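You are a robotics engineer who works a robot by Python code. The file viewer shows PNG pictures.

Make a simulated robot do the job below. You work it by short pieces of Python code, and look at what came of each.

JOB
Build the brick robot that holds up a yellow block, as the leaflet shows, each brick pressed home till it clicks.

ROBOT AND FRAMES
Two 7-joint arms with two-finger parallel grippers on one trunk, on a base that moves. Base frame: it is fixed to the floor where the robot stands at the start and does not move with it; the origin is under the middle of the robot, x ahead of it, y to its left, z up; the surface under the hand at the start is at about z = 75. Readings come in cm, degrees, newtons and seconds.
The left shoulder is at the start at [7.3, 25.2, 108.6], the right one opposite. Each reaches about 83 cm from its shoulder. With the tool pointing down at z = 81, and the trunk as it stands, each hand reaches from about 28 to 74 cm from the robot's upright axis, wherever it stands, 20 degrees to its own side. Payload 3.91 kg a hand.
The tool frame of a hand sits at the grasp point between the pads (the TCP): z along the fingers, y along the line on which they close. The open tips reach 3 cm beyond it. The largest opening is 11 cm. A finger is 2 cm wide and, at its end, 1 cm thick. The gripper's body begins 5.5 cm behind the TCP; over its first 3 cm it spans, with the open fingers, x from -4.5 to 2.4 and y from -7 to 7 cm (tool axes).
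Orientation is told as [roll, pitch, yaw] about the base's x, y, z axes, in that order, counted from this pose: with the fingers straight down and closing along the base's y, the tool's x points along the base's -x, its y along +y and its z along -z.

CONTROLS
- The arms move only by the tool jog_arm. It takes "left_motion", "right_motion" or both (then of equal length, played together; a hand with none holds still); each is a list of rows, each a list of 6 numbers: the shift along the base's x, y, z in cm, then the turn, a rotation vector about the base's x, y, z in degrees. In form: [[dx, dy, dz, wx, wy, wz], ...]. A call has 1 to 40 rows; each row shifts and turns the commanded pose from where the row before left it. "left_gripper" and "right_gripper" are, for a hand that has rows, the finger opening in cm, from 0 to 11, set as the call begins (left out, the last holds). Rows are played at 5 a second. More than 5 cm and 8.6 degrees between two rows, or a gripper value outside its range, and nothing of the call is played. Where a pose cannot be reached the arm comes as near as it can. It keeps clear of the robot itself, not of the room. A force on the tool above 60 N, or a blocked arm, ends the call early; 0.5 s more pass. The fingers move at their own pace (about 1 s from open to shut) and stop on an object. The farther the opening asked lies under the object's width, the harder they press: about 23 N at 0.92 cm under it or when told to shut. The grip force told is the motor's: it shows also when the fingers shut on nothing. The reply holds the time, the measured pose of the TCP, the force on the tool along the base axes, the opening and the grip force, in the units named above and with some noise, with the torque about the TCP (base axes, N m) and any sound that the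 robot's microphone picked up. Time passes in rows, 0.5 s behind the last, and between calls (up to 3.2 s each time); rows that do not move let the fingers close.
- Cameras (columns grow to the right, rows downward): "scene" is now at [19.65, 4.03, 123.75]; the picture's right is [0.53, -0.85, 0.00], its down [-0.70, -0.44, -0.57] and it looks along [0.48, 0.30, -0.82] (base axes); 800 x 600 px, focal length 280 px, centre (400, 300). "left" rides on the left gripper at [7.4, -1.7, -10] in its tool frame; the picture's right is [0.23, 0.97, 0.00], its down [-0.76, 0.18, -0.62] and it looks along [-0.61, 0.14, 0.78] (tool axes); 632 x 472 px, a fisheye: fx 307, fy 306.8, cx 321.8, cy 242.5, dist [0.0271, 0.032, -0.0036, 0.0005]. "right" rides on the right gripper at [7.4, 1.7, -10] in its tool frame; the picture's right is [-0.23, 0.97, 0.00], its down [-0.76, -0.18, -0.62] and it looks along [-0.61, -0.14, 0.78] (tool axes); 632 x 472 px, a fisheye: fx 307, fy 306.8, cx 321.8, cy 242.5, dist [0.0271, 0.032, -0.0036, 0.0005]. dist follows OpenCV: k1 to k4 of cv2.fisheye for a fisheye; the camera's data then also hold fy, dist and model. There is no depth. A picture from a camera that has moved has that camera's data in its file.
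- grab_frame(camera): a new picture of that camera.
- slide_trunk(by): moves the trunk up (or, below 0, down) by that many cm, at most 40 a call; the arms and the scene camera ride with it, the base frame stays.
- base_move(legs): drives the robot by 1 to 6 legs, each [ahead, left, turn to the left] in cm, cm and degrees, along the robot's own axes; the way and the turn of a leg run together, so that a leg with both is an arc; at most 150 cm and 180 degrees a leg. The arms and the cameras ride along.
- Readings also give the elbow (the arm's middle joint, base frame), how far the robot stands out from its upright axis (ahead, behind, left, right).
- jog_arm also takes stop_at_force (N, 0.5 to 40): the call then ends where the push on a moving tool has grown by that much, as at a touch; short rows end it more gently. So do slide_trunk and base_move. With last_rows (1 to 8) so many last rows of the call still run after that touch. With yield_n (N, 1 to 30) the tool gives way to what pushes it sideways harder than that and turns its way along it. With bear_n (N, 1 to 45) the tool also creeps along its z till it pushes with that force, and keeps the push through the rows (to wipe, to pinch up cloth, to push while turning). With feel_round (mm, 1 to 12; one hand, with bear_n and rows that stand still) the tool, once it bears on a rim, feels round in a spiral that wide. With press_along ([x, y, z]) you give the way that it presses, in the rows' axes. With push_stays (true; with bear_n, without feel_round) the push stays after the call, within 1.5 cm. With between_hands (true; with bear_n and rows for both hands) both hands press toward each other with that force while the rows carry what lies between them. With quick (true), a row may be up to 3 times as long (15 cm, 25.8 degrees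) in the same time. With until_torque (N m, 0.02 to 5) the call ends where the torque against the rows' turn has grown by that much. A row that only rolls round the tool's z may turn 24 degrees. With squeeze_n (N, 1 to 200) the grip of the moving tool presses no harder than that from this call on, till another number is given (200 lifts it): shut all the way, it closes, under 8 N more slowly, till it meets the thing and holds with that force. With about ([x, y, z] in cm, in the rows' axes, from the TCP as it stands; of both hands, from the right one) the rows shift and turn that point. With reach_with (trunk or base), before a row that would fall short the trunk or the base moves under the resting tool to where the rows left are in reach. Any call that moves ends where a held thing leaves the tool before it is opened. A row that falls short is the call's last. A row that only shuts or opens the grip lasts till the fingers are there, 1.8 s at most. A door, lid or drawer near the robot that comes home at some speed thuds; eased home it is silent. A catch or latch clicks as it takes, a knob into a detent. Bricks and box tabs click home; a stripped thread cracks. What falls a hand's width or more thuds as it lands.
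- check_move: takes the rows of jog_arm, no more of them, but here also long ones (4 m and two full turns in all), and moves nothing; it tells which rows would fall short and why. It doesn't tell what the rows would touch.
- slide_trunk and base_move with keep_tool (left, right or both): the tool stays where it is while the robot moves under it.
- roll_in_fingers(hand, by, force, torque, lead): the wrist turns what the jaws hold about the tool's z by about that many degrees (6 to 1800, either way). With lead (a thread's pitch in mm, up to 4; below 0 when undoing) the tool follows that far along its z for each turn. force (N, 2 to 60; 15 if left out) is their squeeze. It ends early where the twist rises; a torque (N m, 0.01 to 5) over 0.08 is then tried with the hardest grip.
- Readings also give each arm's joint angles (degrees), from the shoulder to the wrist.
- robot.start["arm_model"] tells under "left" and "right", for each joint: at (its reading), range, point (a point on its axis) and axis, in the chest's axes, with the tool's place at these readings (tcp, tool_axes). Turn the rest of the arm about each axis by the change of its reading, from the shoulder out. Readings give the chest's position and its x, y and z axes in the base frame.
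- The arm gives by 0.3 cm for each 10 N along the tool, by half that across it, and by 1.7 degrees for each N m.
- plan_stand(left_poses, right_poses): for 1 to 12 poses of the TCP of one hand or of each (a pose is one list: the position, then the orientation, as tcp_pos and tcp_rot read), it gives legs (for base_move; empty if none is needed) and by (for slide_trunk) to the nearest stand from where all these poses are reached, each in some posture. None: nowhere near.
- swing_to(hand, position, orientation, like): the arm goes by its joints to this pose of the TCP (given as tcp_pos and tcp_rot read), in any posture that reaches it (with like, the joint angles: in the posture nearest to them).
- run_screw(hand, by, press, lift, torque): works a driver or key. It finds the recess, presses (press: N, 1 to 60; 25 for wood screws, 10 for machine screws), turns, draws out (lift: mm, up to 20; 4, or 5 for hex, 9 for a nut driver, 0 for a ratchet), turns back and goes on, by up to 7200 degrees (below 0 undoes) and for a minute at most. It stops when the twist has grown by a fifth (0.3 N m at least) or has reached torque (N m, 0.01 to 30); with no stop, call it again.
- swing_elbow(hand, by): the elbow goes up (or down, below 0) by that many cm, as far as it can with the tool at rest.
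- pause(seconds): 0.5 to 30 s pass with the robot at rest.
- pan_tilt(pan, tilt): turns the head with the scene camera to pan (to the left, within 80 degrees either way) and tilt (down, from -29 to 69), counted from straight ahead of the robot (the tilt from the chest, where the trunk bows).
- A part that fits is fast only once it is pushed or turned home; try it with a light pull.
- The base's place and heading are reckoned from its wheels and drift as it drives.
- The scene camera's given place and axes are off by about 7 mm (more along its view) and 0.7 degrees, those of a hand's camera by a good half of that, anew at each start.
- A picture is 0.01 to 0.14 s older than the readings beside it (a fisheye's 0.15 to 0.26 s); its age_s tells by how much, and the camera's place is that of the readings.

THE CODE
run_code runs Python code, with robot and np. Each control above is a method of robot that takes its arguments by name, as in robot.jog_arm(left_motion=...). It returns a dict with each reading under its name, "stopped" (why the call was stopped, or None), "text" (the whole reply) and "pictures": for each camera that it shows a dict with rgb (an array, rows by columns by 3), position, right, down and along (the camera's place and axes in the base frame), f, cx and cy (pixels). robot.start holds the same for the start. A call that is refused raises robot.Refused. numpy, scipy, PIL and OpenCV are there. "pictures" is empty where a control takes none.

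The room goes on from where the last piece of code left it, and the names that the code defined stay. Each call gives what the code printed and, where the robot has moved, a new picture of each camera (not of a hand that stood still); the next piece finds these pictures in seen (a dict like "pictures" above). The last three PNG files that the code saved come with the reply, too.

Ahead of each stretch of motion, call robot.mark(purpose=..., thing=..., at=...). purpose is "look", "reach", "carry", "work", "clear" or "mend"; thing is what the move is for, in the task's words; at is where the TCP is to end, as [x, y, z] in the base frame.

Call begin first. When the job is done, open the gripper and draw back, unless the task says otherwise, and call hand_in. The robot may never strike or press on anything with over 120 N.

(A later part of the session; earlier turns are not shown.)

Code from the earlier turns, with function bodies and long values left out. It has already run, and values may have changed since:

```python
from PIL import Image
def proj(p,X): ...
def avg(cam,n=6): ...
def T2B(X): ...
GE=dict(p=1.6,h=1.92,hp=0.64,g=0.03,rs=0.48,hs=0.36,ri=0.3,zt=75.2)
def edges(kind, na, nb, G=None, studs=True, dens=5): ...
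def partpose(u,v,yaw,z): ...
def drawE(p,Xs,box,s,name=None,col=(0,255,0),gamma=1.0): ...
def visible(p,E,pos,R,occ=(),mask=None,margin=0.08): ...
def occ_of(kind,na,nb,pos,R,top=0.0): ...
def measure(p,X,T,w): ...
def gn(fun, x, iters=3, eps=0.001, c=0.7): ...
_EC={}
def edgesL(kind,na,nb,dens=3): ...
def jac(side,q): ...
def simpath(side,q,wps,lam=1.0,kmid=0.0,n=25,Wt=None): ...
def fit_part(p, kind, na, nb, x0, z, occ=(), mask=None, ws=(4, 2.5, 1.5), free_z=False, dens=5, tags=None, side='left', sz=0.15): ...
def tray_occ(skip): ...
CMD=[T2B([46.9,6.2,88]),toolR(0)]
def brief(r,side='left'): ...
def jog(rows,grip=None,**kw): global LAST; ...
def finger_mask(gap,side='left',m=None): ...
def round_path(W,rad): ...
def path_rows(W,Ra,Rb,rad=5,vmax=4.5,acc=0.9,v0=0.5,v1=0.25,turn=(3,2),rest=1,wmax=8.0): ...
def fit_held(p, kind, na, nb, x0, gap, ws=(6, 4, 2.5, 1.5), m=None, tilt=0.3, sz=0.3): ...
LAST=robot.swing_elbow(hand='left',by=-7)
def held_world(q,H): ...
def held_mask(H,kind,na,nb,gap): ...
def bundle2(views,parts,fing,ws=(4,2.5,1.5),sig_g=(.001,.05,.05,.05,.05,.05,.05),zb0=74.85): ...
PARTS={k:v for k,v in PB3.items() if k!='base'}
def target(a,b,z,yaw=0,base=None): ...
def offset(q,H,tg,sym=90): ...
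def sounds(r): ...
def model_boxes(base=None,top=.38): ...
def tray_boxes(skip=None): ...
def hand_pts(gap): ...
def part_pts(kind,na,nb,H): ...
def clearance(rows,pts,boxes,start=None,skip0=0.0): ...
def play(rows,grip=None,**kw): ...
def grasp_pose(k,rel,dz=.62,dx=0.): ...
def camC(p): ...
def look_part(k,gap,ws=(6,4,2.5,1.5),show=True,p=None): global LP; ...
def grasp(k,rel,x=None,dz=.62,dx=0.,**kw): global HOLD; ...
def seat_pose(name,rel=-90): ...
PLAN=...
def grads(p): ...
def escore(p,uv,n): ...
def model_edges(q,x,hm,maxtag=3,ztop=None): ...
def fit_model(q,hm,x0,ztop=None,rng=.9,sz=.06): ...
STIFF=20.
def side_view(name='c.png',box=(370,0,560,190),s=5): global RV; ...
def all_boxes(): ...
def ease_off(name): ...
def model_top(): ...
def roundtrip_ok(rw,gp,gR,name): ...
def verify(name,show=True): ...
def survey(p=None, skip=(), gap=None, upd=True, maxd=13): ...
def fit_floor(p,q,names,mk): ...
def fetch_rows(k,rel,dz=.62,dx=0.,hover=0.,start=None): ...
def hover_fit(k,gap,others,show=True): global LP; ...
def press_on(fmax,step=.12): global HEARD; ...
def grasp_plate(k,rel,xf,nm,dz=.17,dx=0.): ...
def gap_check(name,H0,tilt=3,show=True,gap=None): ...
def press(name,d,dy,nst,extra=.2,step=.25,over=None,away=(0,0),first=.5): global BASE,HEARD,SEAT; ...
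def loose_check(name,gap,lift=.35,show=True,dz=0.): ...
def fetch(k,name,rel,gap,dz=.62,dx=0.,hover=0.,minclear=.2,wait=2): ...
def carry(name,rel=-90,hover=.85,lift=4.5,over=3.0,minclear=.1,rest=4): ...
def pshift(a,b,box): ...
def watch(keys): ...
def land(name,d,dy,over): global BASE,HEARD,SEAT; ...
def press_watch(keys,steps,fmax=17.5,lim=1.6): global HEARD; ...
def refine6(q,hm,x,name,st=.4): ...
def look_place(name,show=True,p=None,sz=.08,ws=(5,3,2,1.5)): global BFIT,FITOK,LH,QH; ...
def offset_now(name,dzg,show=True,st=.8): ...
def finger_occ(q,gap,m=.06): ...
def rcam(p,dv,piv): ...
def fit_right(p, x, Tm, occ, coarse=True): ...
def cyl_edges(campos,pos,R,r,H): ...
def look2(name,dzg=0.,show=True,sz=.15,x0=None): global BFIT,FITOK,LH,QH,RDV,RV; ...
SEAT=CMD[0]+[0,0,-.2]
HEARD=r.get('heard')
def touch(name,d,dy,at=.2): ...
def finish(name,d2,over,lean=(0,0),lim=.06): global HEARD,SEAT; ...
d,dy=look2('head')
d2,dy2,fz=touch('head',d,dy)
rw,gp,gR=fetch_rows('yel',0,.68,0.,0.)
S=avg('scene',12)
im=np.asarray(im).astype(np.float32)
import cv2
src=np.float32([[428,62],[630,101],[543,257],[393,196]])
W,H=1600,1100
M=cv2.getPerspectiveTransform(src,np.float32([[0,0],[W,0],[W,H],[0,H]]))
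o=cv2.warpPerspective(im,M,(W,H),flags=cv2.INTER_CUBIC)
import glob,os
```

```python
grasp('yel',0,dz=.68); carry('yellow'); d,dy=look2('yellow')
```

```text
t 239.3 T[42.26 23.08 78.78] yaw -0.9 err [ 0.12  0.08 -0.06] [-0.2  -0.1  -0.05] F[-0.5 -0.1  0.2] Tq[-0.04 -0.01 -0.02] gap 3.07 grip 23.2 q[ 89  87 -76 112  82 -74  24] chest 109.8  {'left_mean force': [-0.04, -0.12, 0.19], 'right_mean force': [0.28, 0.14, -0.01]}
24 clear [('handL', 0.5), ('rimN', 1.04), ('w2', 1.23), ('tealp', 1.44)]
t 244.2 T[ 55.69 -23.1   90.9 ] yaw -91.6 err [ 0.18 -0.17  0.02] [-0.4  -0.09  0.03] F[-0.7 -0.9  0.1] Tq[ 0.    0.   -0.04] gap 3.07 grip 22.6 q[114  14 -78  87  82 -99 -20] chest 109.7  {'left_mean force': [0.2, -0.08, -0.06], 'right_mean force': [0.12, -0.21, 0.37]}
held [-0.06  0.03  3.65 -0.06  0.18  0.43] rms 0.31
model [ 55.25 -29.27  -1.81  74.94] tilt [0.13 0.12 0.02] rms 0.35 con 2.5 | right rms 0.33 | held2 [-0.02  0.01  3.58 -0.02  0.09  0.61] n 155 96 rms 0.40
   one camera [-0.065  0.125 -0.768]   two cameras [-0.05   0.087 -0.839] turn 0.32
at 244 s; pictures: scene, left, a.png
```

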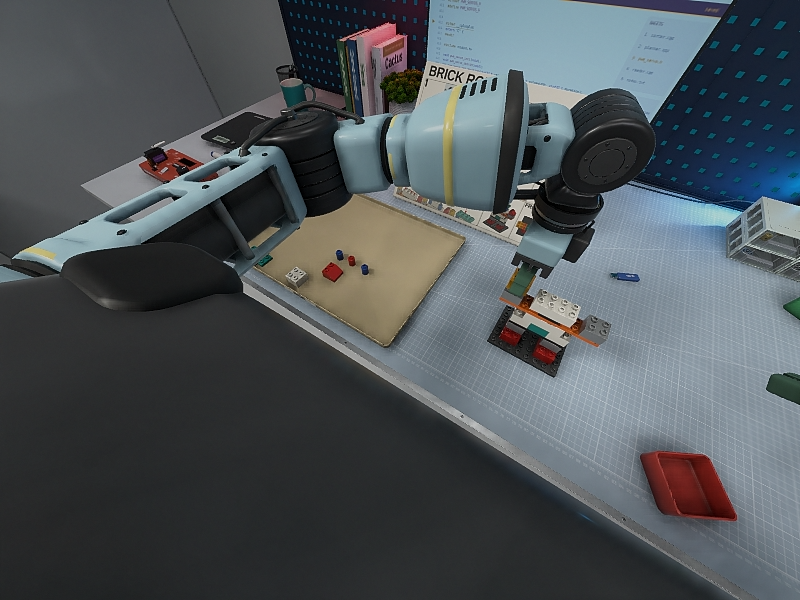

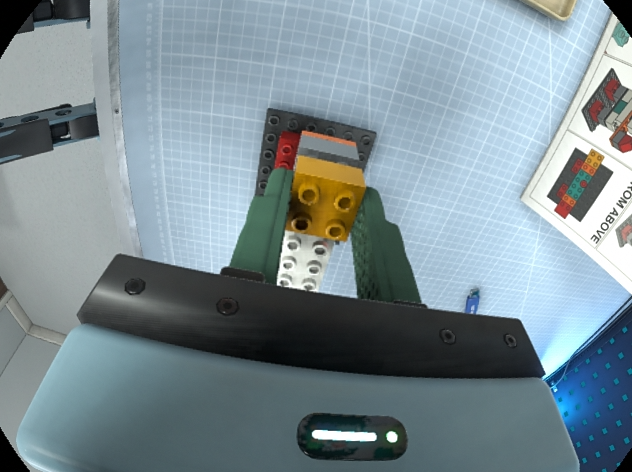

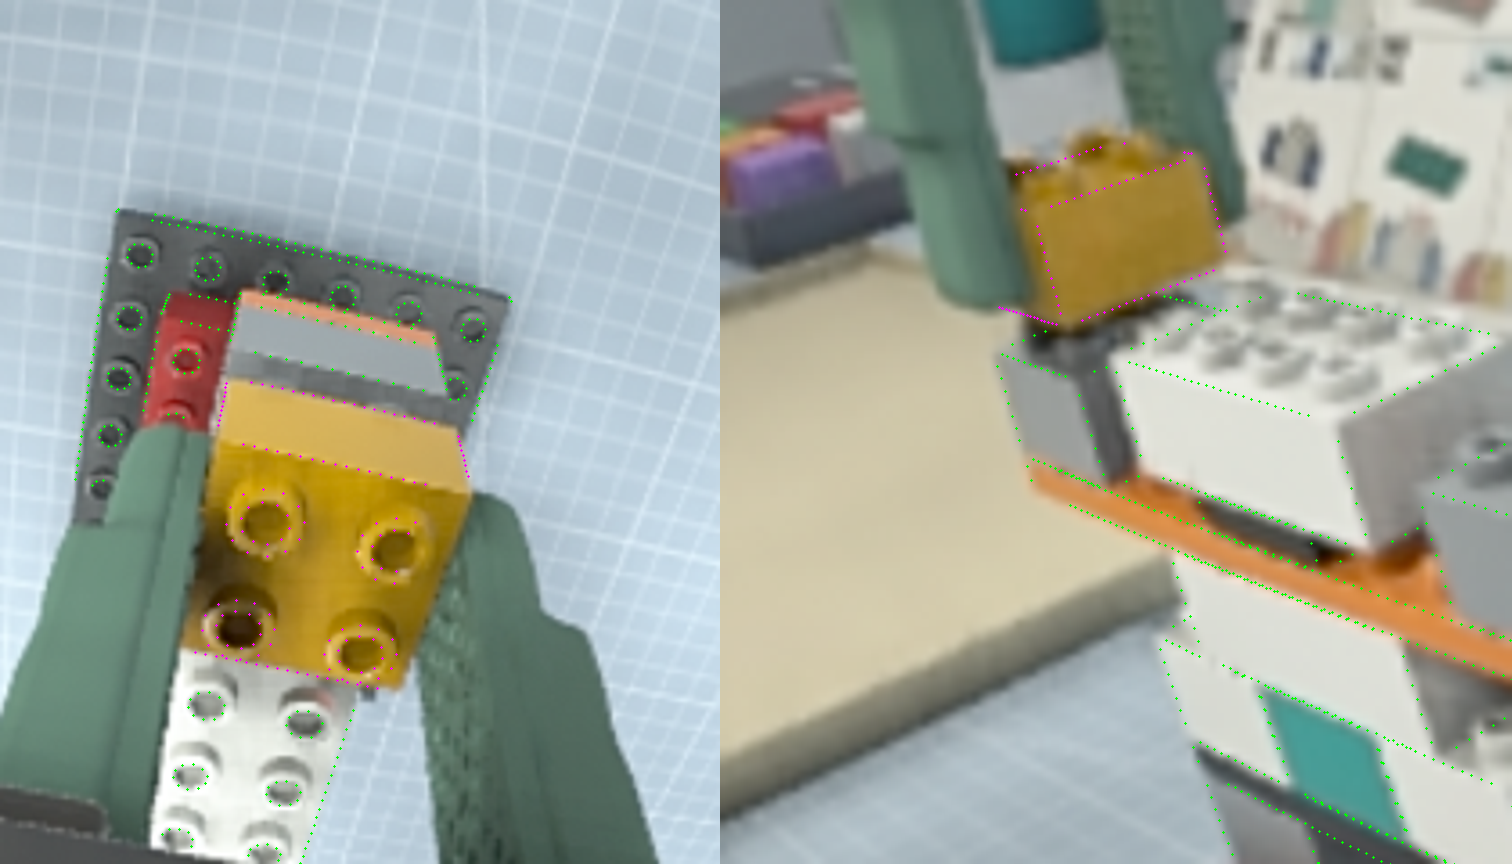

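```python
R_REF=RV
d2,dy2,fz=touch('yellow',d,dy); print(watch(['armR','footR','footL']))
if np.hypot(*d2[:2])<.06:
    finish('yellow',d2,.55,lean=(0,-.04)); watch(['armR','footR','footL']); print(HEARD); look2('yellow',SEAT[2]-CMD[0][2])
```

```text
t 245.3 T[ 55.66 -22.81  90.41] yaw -91.6 err [0.2  0.03 0.17] [-0.4  -0.19 -0.29] F[-0.1  0.5  3.1] Tq[ 0.03 -0.03  0.01] gap 3.07 grip 23.4 q[113  14 -78  88  82 -99 -20] chest 109.7  {'left_mean force': [0.25, 0.95, 4.31], 'right_mean force': [0.59, -0.37, -0.13]}
held [-0.07  0.03  3.66 -0.05  0.1   0.43] rms 0.32
model [ 55.27 -29.37  -1.65  74.92] tilt [0.06 0.02 0.01] rms 0.34 con 2.5 | right rms 0.32 | held2 [-0.04  0.01  3.6   0.02  0.04  0.51] n 155 96 rms 0.35
   one camera [-0.039 -0.052 -0.359]   two cameras [-0.023 -0.082 -0.411] turn 0.33
   watch {'armR': [0.02, 0.0], 'footR': [-0.08, -0.0], 'footL': [-0.2, -0.12]} mat [0.01 0.1 ]
{'armR': array([0.018, 0.002]), 'footR': array([-0.078, -0.002]), 'footL': array([-0.195, -0.12 ])}
at 245 s; pictures: scene, left, a.png
```

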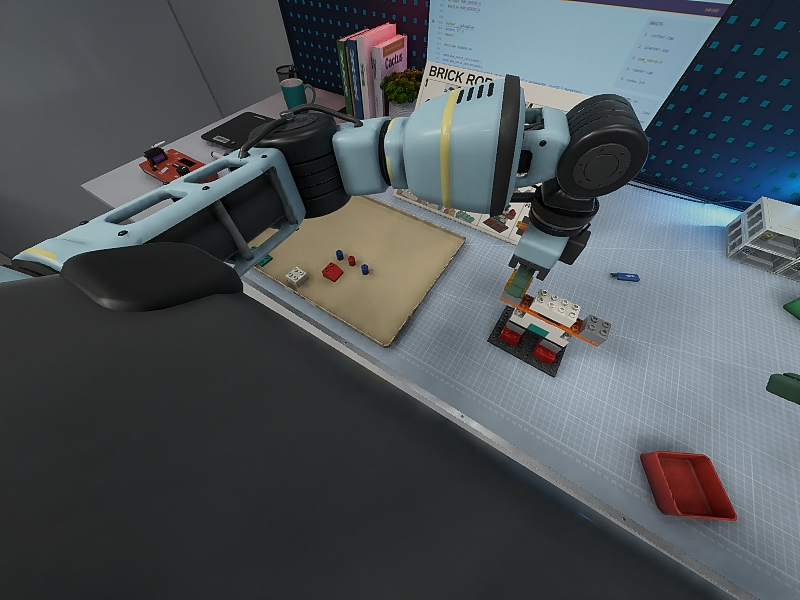

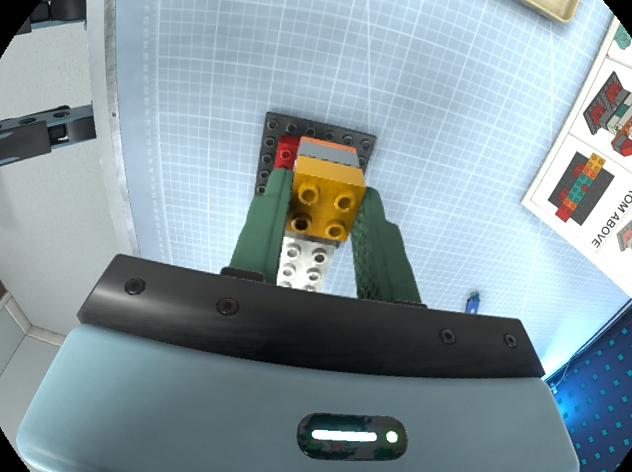

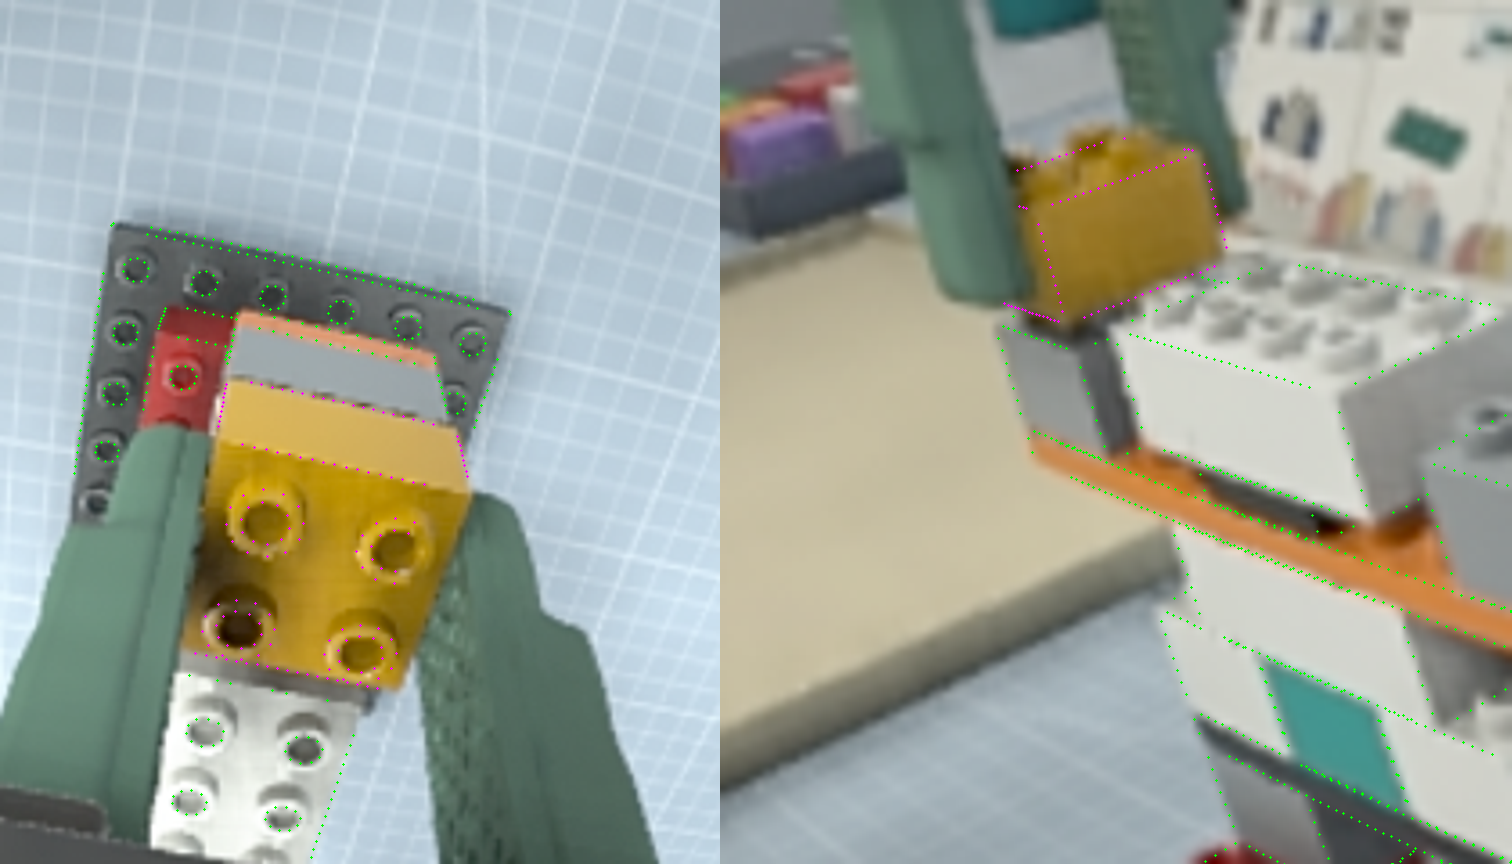

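```python
sh=T2B([-.02,-.075,0]); SEAT=SEAT+sh
play([[float(sh[0]),float(sh[1]),0,0,0,0]]+[[0.]*6]*2); fz=LAST['left_mean force'][2]
d2,dy2=look2('yellow',max(fz,0)/STIFF); watch(['armR','footR','footL'])
```

```text
t 246.0 T[ 55.65 -22.91  90.33] yaw -91.5 err [0.21 0.01 0.09] [-0.3  -0.09 -0.19] F[-0.   0.2  2.7] Tq[ 0.05  0.02 -0.02] gap 3.07 grip 23.5 q[113  14 -79  88  82 -99 -20] chest 109.7  {'left_mean force': [-0.28, 0.74, 3.15], 'right_mean force': [0.02, 0.21, 0.8]}
held [-0.04  0.01  3.63  0.    0.16  0.13] rms 0.39
model [ 55.26 -29.35  -1.73  74.96] tilt [-0.    0.04 -0.  ] rms 0.33 con 2.5 | right rms 0.32 | held2 [-0.02 -0.01  3.58  0.05  0.1   0.1 ] n 156 80 rms 0.38
   one camera [ 0.003  0.028 -0.281]   two cameras [ 0.02   0.002 -0.326] turn -0.11
   watch {'armR': [0.16, -0.04], 'footR': [-0.01, -0.11], 'footL': [-0.07, -0.18]} mat [0.05 0.25]
at 246 s; pictures: scene, a.png
```

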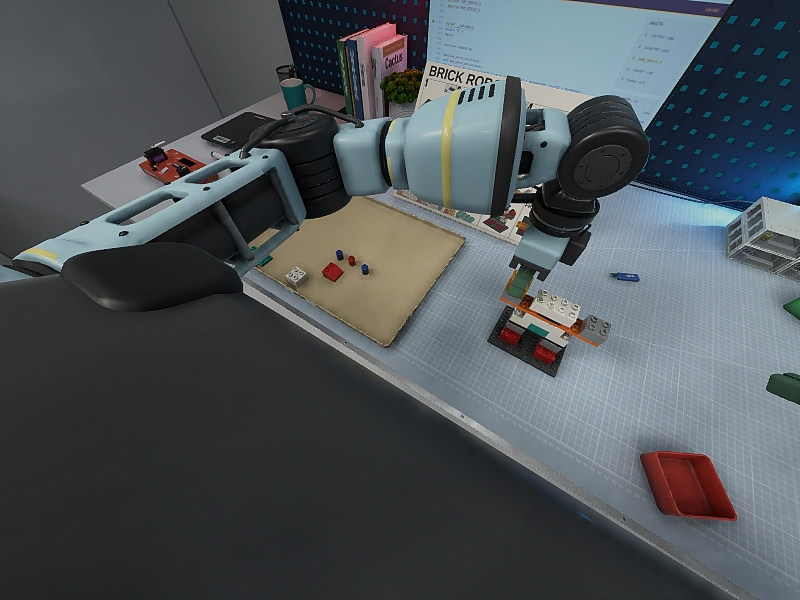

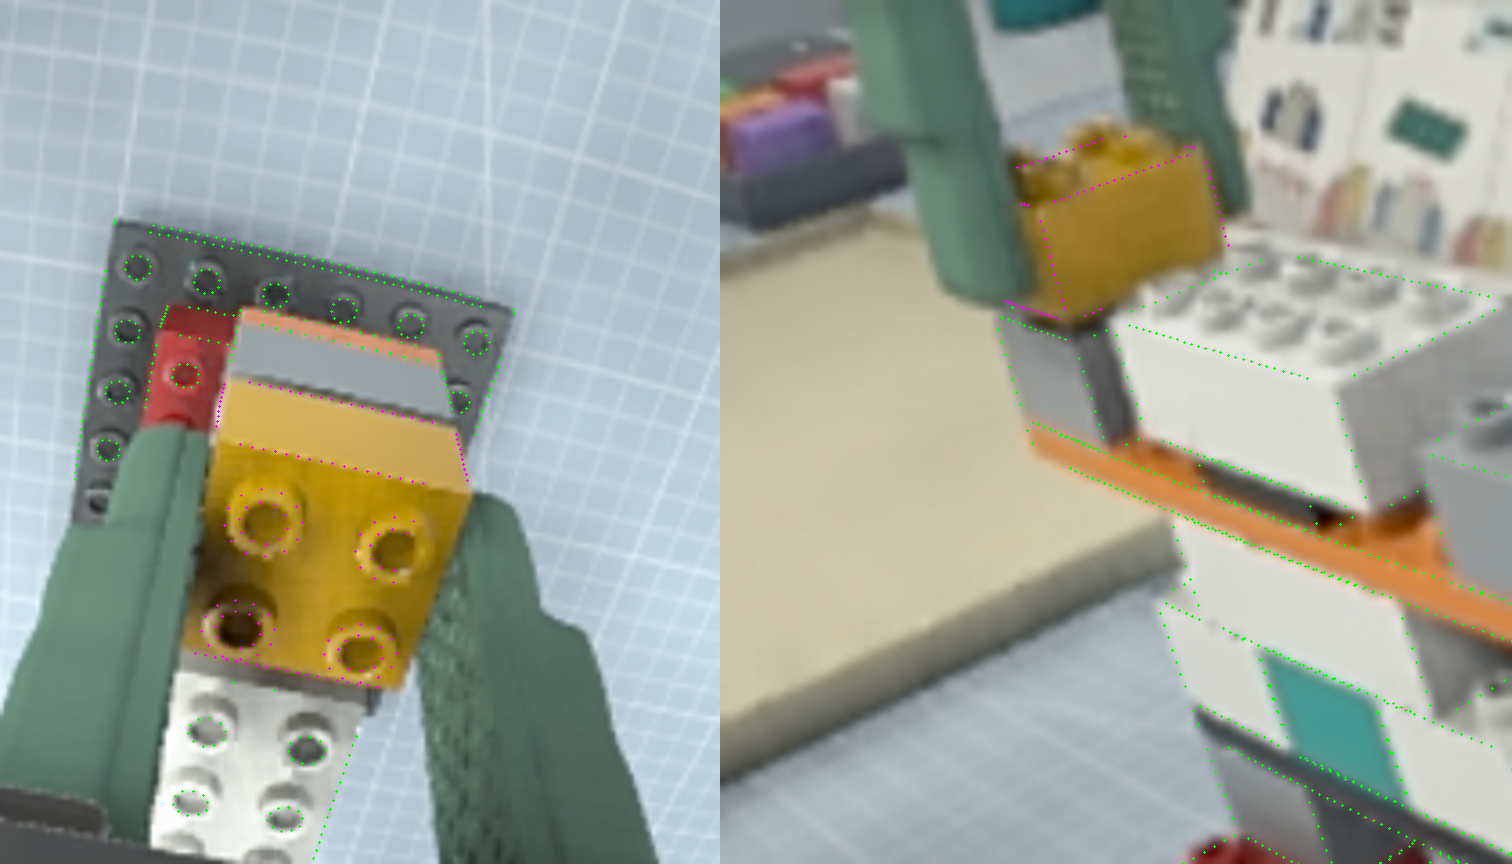

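```python
finish('yellow',d2,.55,lean=(0,-.035)); w=watch(['armR','footR','footL']); print(HEARD)
if not HEARD and max(np.abs(v).max() for v in w.values())<1.6: press_watch(['armR','footR','footL'],[.1,.1],fmax=15.5)
print(HEARD); look2('yellow',SEAT[2]-CMD[0][2])
```

```text
t 247.3 T[ 55.62 -22.91  89.93] yaw -91.6 err [0.18 0.04 0.44] [-0.4  -0.19 -0.29] F[-1.5  0.6 11.6] Tq[ 0.09  0.05 -0.04] gap 3.07 grip 22.6 q[113  14 -80  87  82 -98 -20] chest 109.7  {'left_mean force': [-0.86, 1.01, 10.34], 'right_mean force': [0.32, 0.06, -0.07], 'heard': 'click'}
   watch {'armR': [-0.22, 0.13], 'footR': [-0.37, 0.15], 'footL': [-0.5, 0.03]} mat [-0.34  0.09]
click
click
held [-0.05  0.02  3.64 -0.03  0.14  0.36] rms 0.35
model [ 55.25 -29.38  -1.64  74.93] tilt [-0.02  0.18 -0.03] rms 0.32 con 2.4 | right rms 0.31 | held2 [-0.03  0.02  3.6   0.01  0.07  0.52] n 155 78 rms 0.40
   one camera [-0.016  0.036  0.044]   two cameras [-0.009  0.017  0.007] turn 0.29
at 247 s; pictures: scene, left, a.png
```

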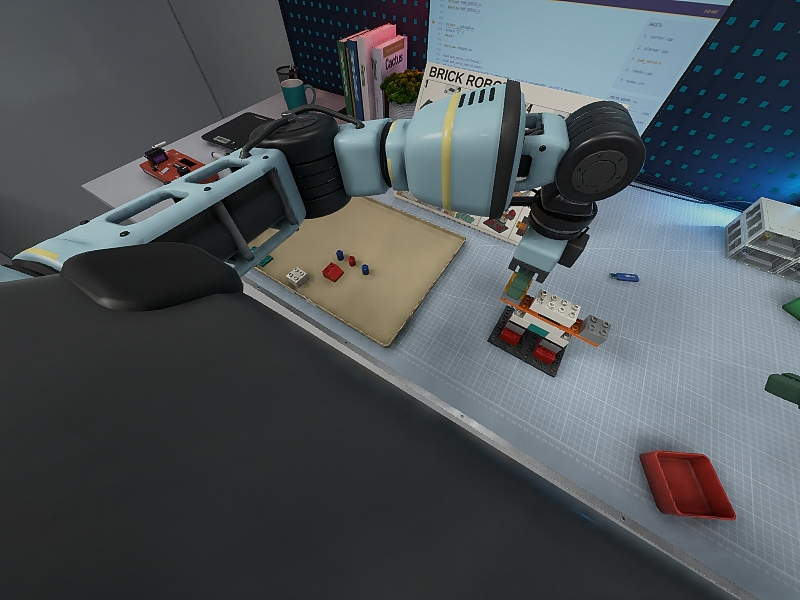

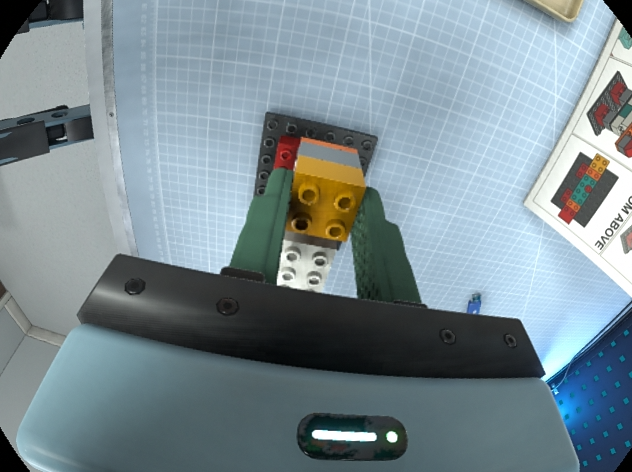

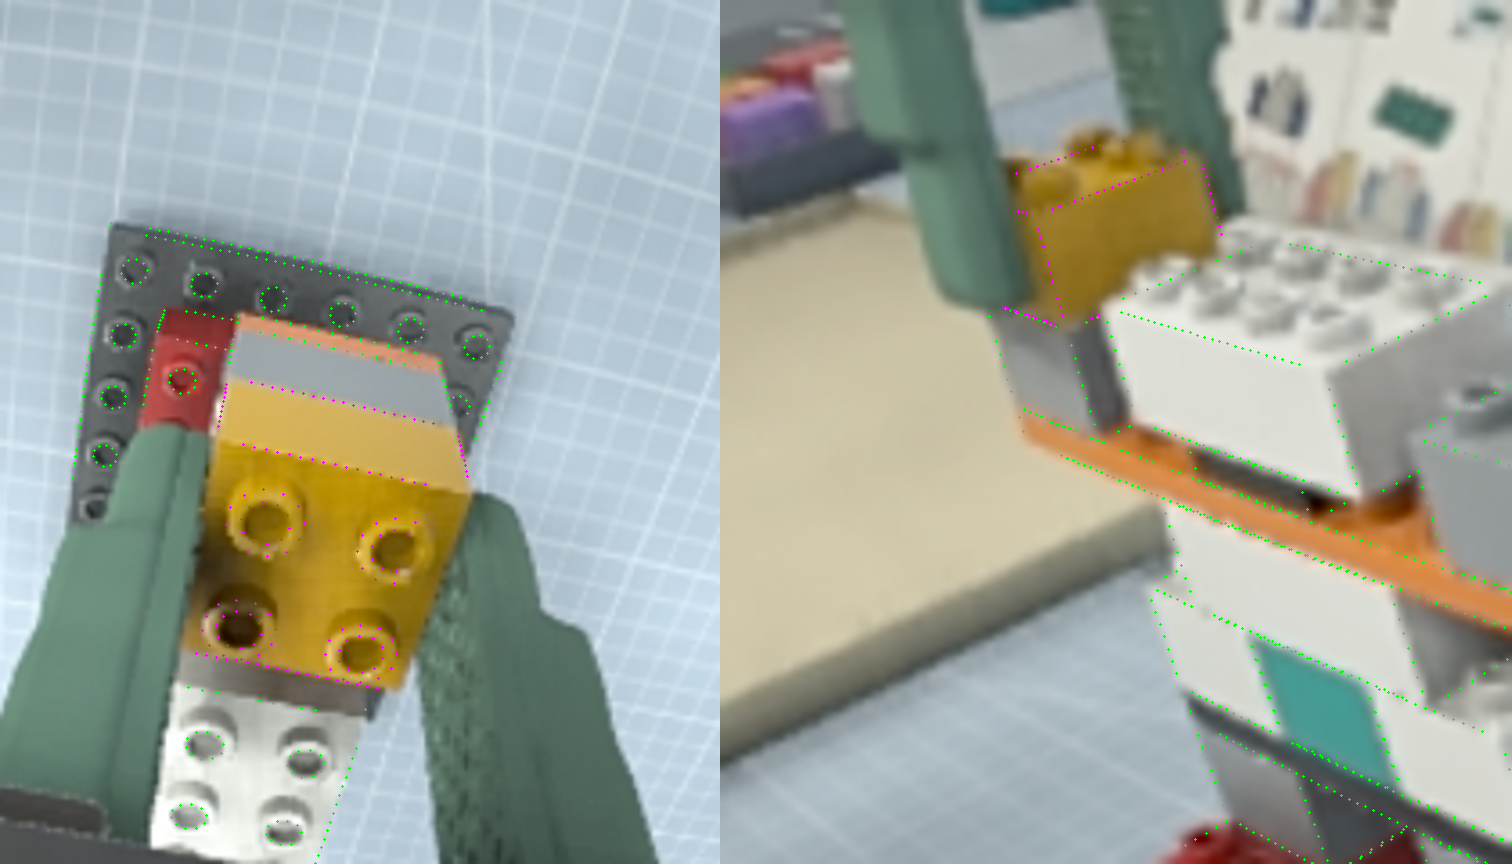

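```python
A=avg('left',12); B_=avg('right',12)
a=Image.fromarray(np.clip(A['rgb'],0,255).astype(np.uint8)).crop((520,60,632,260)).rotate(90,expand=True); a=a.resize((a.width*7,a.height*7),Image.LANCZOS); a.save('a.png')
b=Image.fromarray(np.clip(B_['rgb'],0,255).astype(np.uint8)).crop((300,90,480,260)).rotate(180); b=b.resize((b.width*7,b.height*7),Image.LANCZOS); b.save('b.png')
```

```text
at 247 s; pictures: a.png, b.png
```

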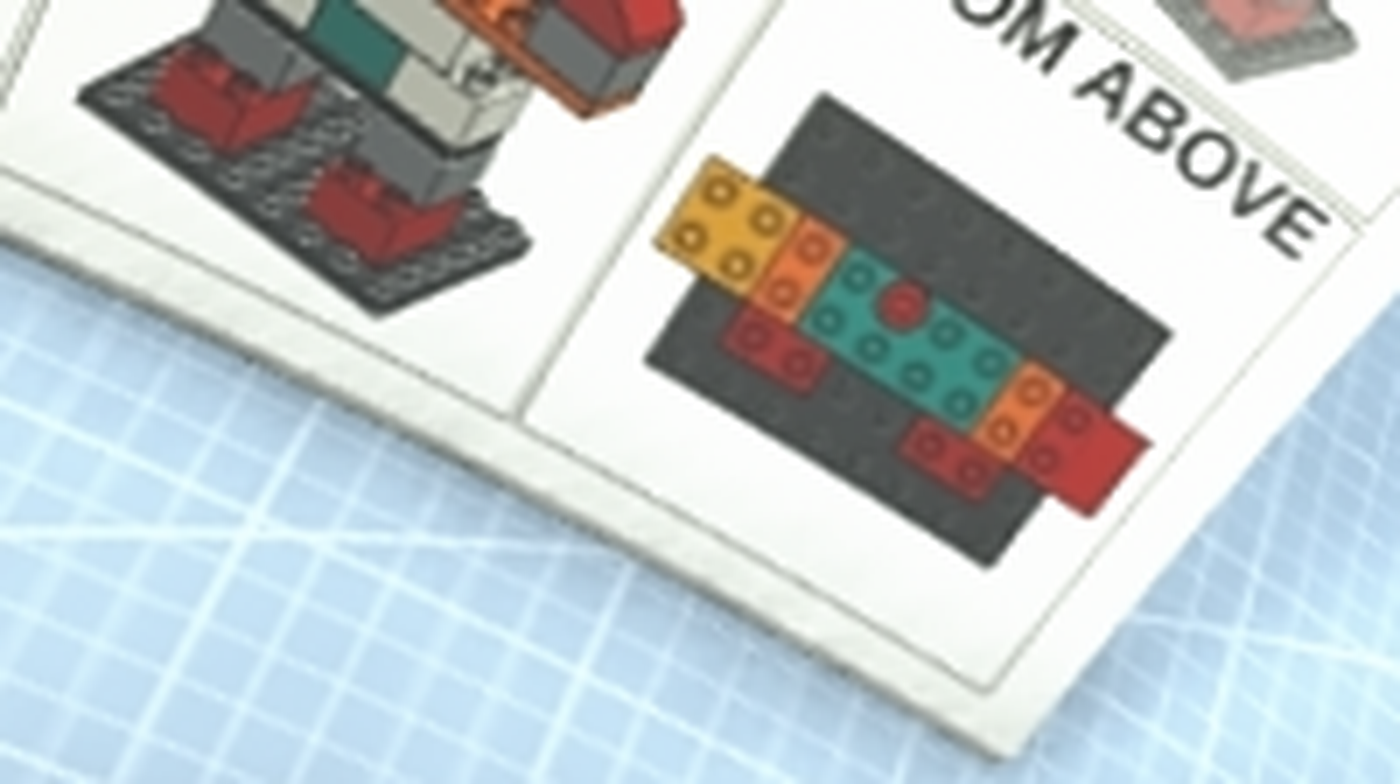

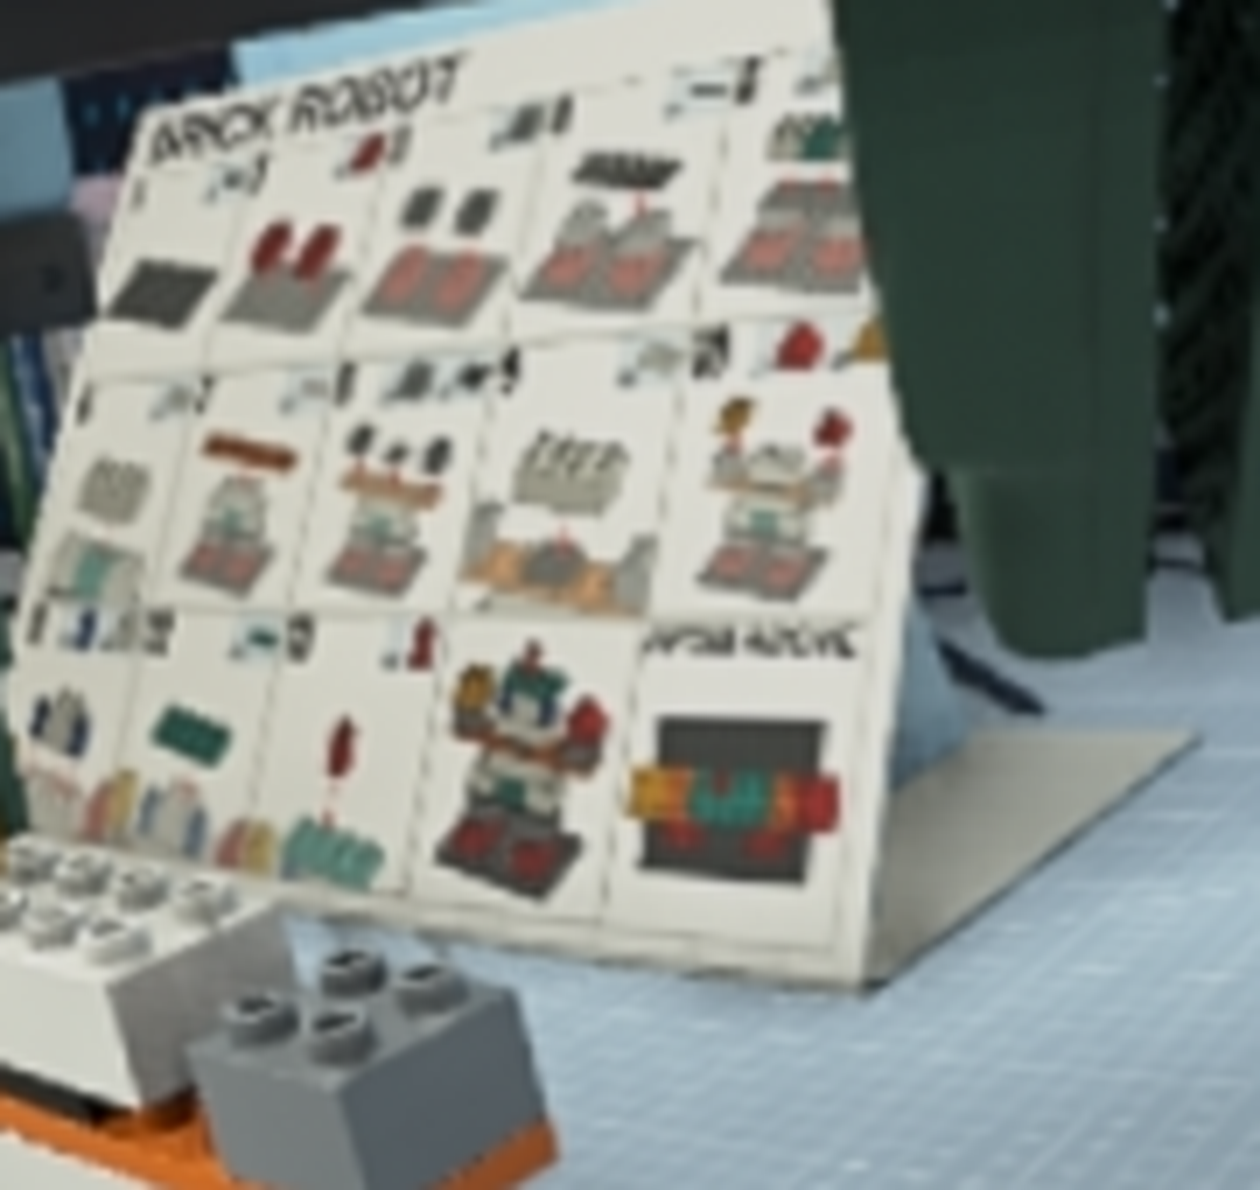

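```python
ease_off('yellow'); fetch('slope','slope',-90,4.05,dz=.62,dx=.2); x,rms=look_part('slope',4.05)
```

```text
t 247.9 T[ 55.62 -22.92  89.94] yaw -91.6 err [ 0.18 -0.   -0.13] [-0.3  -0.09 -0.29] F[-1.6  0.5  0.7] Tq[0.06 0.01 0.04] gap 3.07 grip 23.2 q[113  14 -80  87  82 -98 -20] chest 109.8  
18 clear [('yellow', 0.42), ('slope', 0.45), ('b2', 0.9), ('rr', 0.96)] every row is in reach
t 252.2 T[47.57 12.33 78.73] yaw -89.2 err [ 0.21  0.11 -0.05] [-0.    0.2   0.14] F[ 1.  -0.4  0.6] Tq[0.04 0.   0.  ] gap 4.07 grip 0.0 q[ 96  70 -80 112  78 -81 -48] chest 109.5  
slope seen [47.51 11.89  0.46] map [47.37 12.02  0.66] rms 0.40 free z [47.5  11.96  0.43 75.29]
at 252 s; pictures: scene, left, a.png
```

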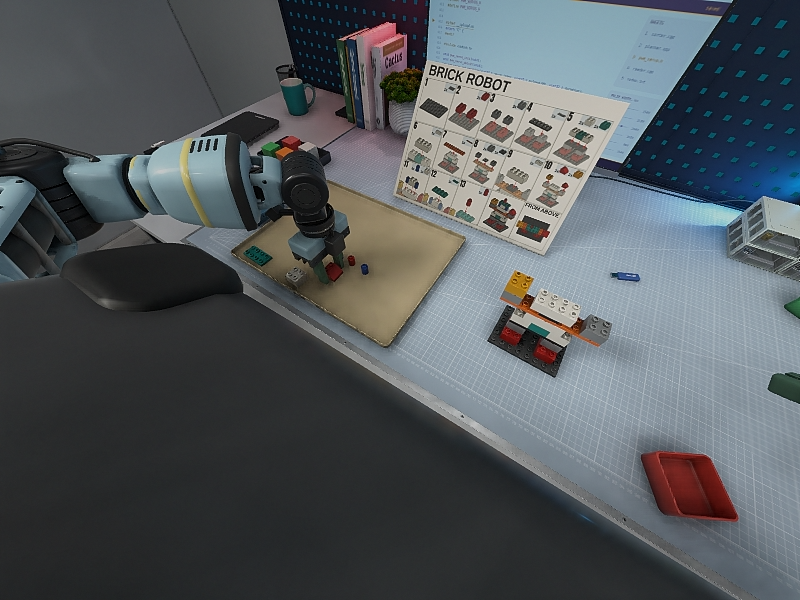

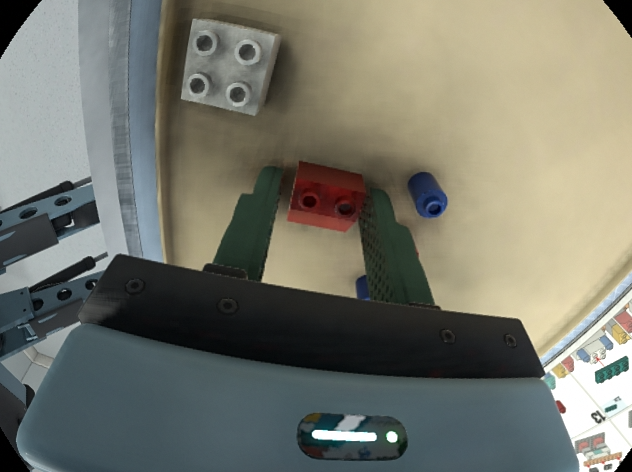

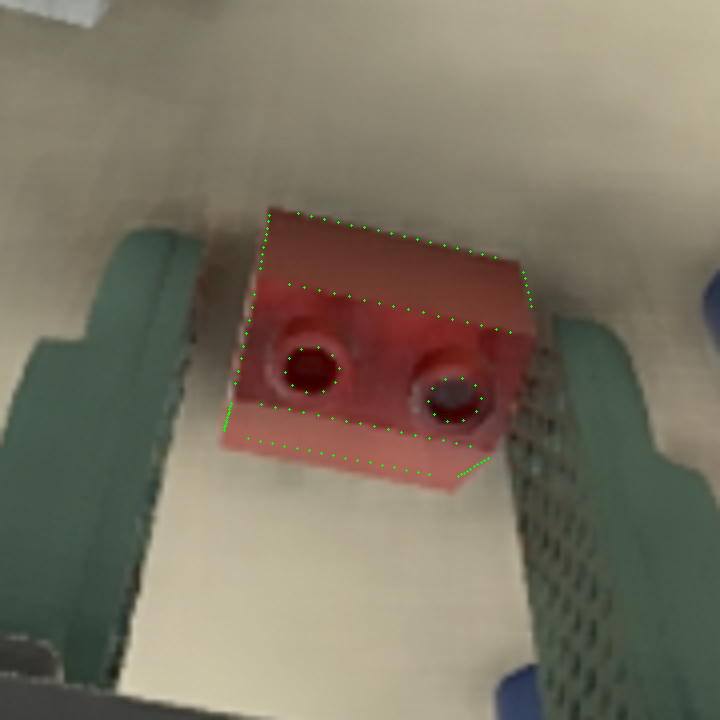

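```python
im=Image.fromarray(np.clip(255*(LP['rgb']/255.)**.7,0,255).astype(np.uint8)).crop((390,155,470,235)).resize((800,800),Image.LANCZOS); im.save('a.png')
```

```text
at 252 s; pictures: a.png
```

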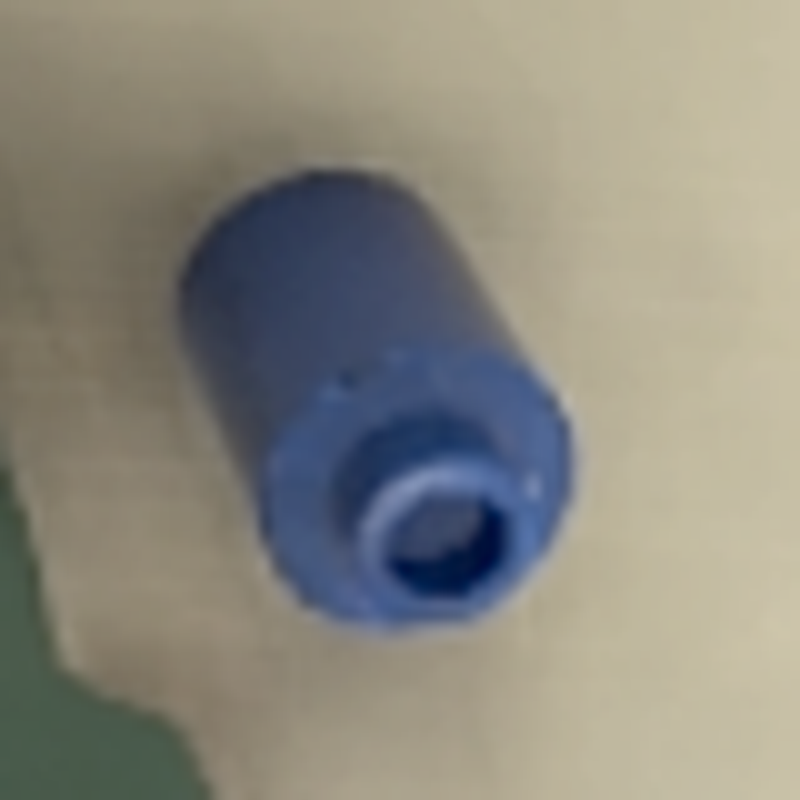

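```python
q=camC(LP); mk=finger_mask(4.05)
def clear_slope():
    for k in [k for k in _EC if k[0] in('slope','round')]: _EC.pop(k)
for h0 in (.34,.5,.6,.7,.8,.9):
    GE['h0']=h0; clear_slope()
    x,rms,X=fit_part(q,'slope',2,2,[47.5,11.93,.45],GE['zt'],(),mk,ws=(4,2.5,1.5),tags=[0,1,2,3],free_z=True,sz=1)
    E=edgesL('slope',2,2,5)[0]; pos,R=partpose(*x); ok,XX,_=visible(q,E,pos,R,(),mk); sel=ok&(np.abs(E[:,2]-h0)<1e-6)
    m,n,w=measure(q,XX[sel],E[sel,3:6]@R.T,4); print(h0,x.round(2),'rms %.2f'%rms,'lip resid',np.median(np.sum((proj(q,XX[sel])-m)*n,1)).round(2))
def fit_round(q,x0,z,mk,occ=(),r0=.775,free_r=True,ws=(5,3,2,1.5),sz=.15):
    x=np.r_[x0,z,r0].astype(float); xi=x.copy(); Ht=GE['h']
    def mkE(x):
        G=dict(GE); G['rr']=x[3]; pos,R=partpose(x[0],x[1],0,x[2]); return np.vstack([edges('round',1,1,G),cyl_edges(q['position'],pos,R,x[3],Ht)]),pos,R
    for w in ws:
        E,pos,R=mkE(x); ok,X,_=visible(q,E,pos,R,occ,mk)
        if w>2.6: ok&=E[:,12]<3
        m,n,wt=measure(q,X[ok],E[ok,3:6]@R.T,w); wt*=np.where(E[ok,12]>=3,.6,1)
        def fun(x):
            E,pos,R=mkE(x); return wt*np.sum((proj(q,E[ok,:3]@R.T+pos)-m)*n,1),(x-xi)/np.array([1,1,sz,.1 if free_r else 1e-3])
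        x,sd=gn(fun,x,2,eps=1e-4)
    r=fun(x)[0]; E,pos,R=mkE(x); return x,np.sqrt(np.sum(np.minimum(r**2,1))/np.sum(wt**2)),E[ok,:3]@R.T+pos
xr,rms,Xr=fit_round(q,np.array(PARTS['b2'][3:5])+[.14,-.08],75.25,mk); print(xr.round(3),rms)
drawE(q,Xr,(390,155,470,235),10,'a.png',gamma=.7);
```

```text
0.34 [47.5  11.97  0.43 75.3 ] rms 0.39 lip resid -3.1
0.5 [47.49 11.96  0.32 75.3 ] rms 0.56 lip resid -1.3
0.6 [47.49 11.93  0.27 75.24] rms 0.37 lip resid -0.36
0.7 [47.5  11.87  0.18 75.1 ] rms 0.36 lip resid 0.17
0.8 [47.51 11.82  0.18 74.97] rms 0.58 lip resid 0.62
0.9 [47.5  11.84 -0.08 75.03] rms 0.61 lip resid 2.07
[52.179 13.824 75.275  0.755] 0.3659724434976163
at 252 s; pictures: a.png
```

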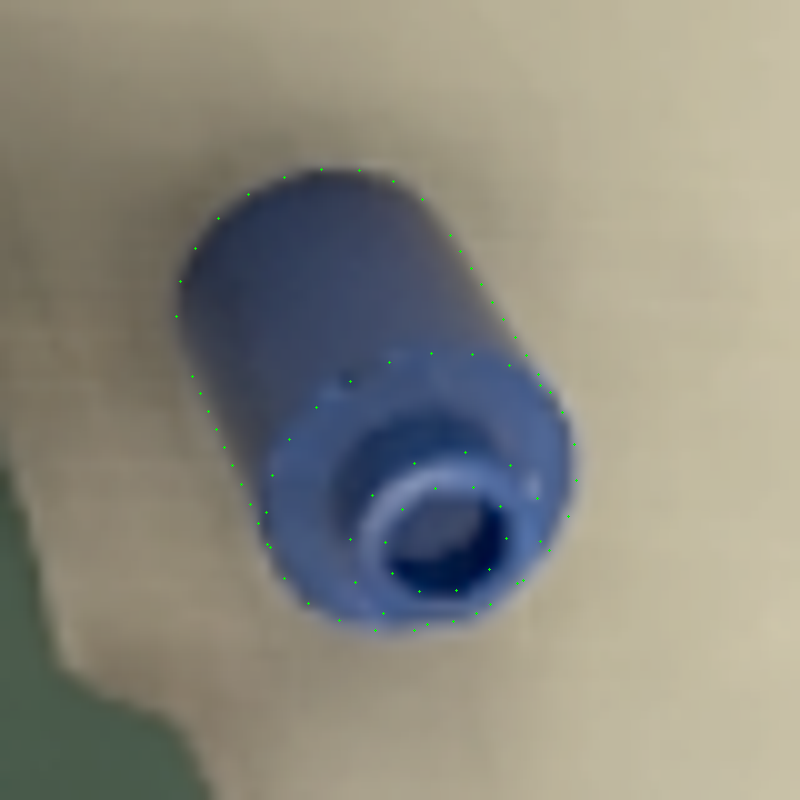

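```python
GE['h0']=.62; GE['rr']=.76; clear_slope()
xr,rms,Xr=fit_round(q,xr[:2],75.2,mk,r0=.76,free_r=False,ws=(2,1.5),sz=.05); PARTS['b2'][3:5]=list(xr[:2]); print(xr)
grasp('slope',-90,dz=.62,dx=.2); HOLD['H']=(np.array([-.3,0,3.6]),HOLD['H'][1])
carry('slope'); d,dy=look2('slope')
```

```text
[52.216 13.792 75.205  0.76 ]
t 252.8 T[47.61 12.33 78.73] yaw -89.2 err [ 0.25  0.11 -0.05] [0.1  0.2  0.14] F[-0.2  0.6 -0.1] Tq[0.   0.01 0.02] gap 3.11 grip 22.9 q[ 96  70 -80 112  77 -81 -48] chest 109.5  {'left_mean force': [0.07, 0.22, 0.12], 'right_mean force': [-0.14, 0.2, -0.15]}
23 clear [('handR', 0.5), ('yellow', 0.7), ('b2', 1.52), ('rr', 1.61)]
t 257.5 T[ 55.21 -35.43  90.74] yaw -91.6 err [ 0.15 -0.07 -0.06] [-0.3   0.01  0.21] F[-0.2  0.5  0.4] Tq[0.01 0.02 0.  ] gap 3.11 grip 23.3 q[115  -7 -80  67  81 -98 -19] chest 109.8  {'left_mean force': [-0.25, -0.19, -0.21], 'right_mean force': [-0.03, 0.03, -0.02]}
held [-0.25  0.03  3.54 -0.06 -0.06  0.19] rms 0.29
model [ 55.39 -29.32  -1.78  74.8 ] tilt [0.05 0.08 0.03] rms 0.31 con 2.9 | right rms 0.32 | held2 [-0.25  0.03  3.55 -0.11 -0.03  0.3 ] n 126 101 rms 0.31
   one camera [ 0.111 -0.093 -0.953]   two cameras [ 0.114 -0.092 -0.949] turn 0.07
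at 258 s; pictures: scene, left, a.png
```

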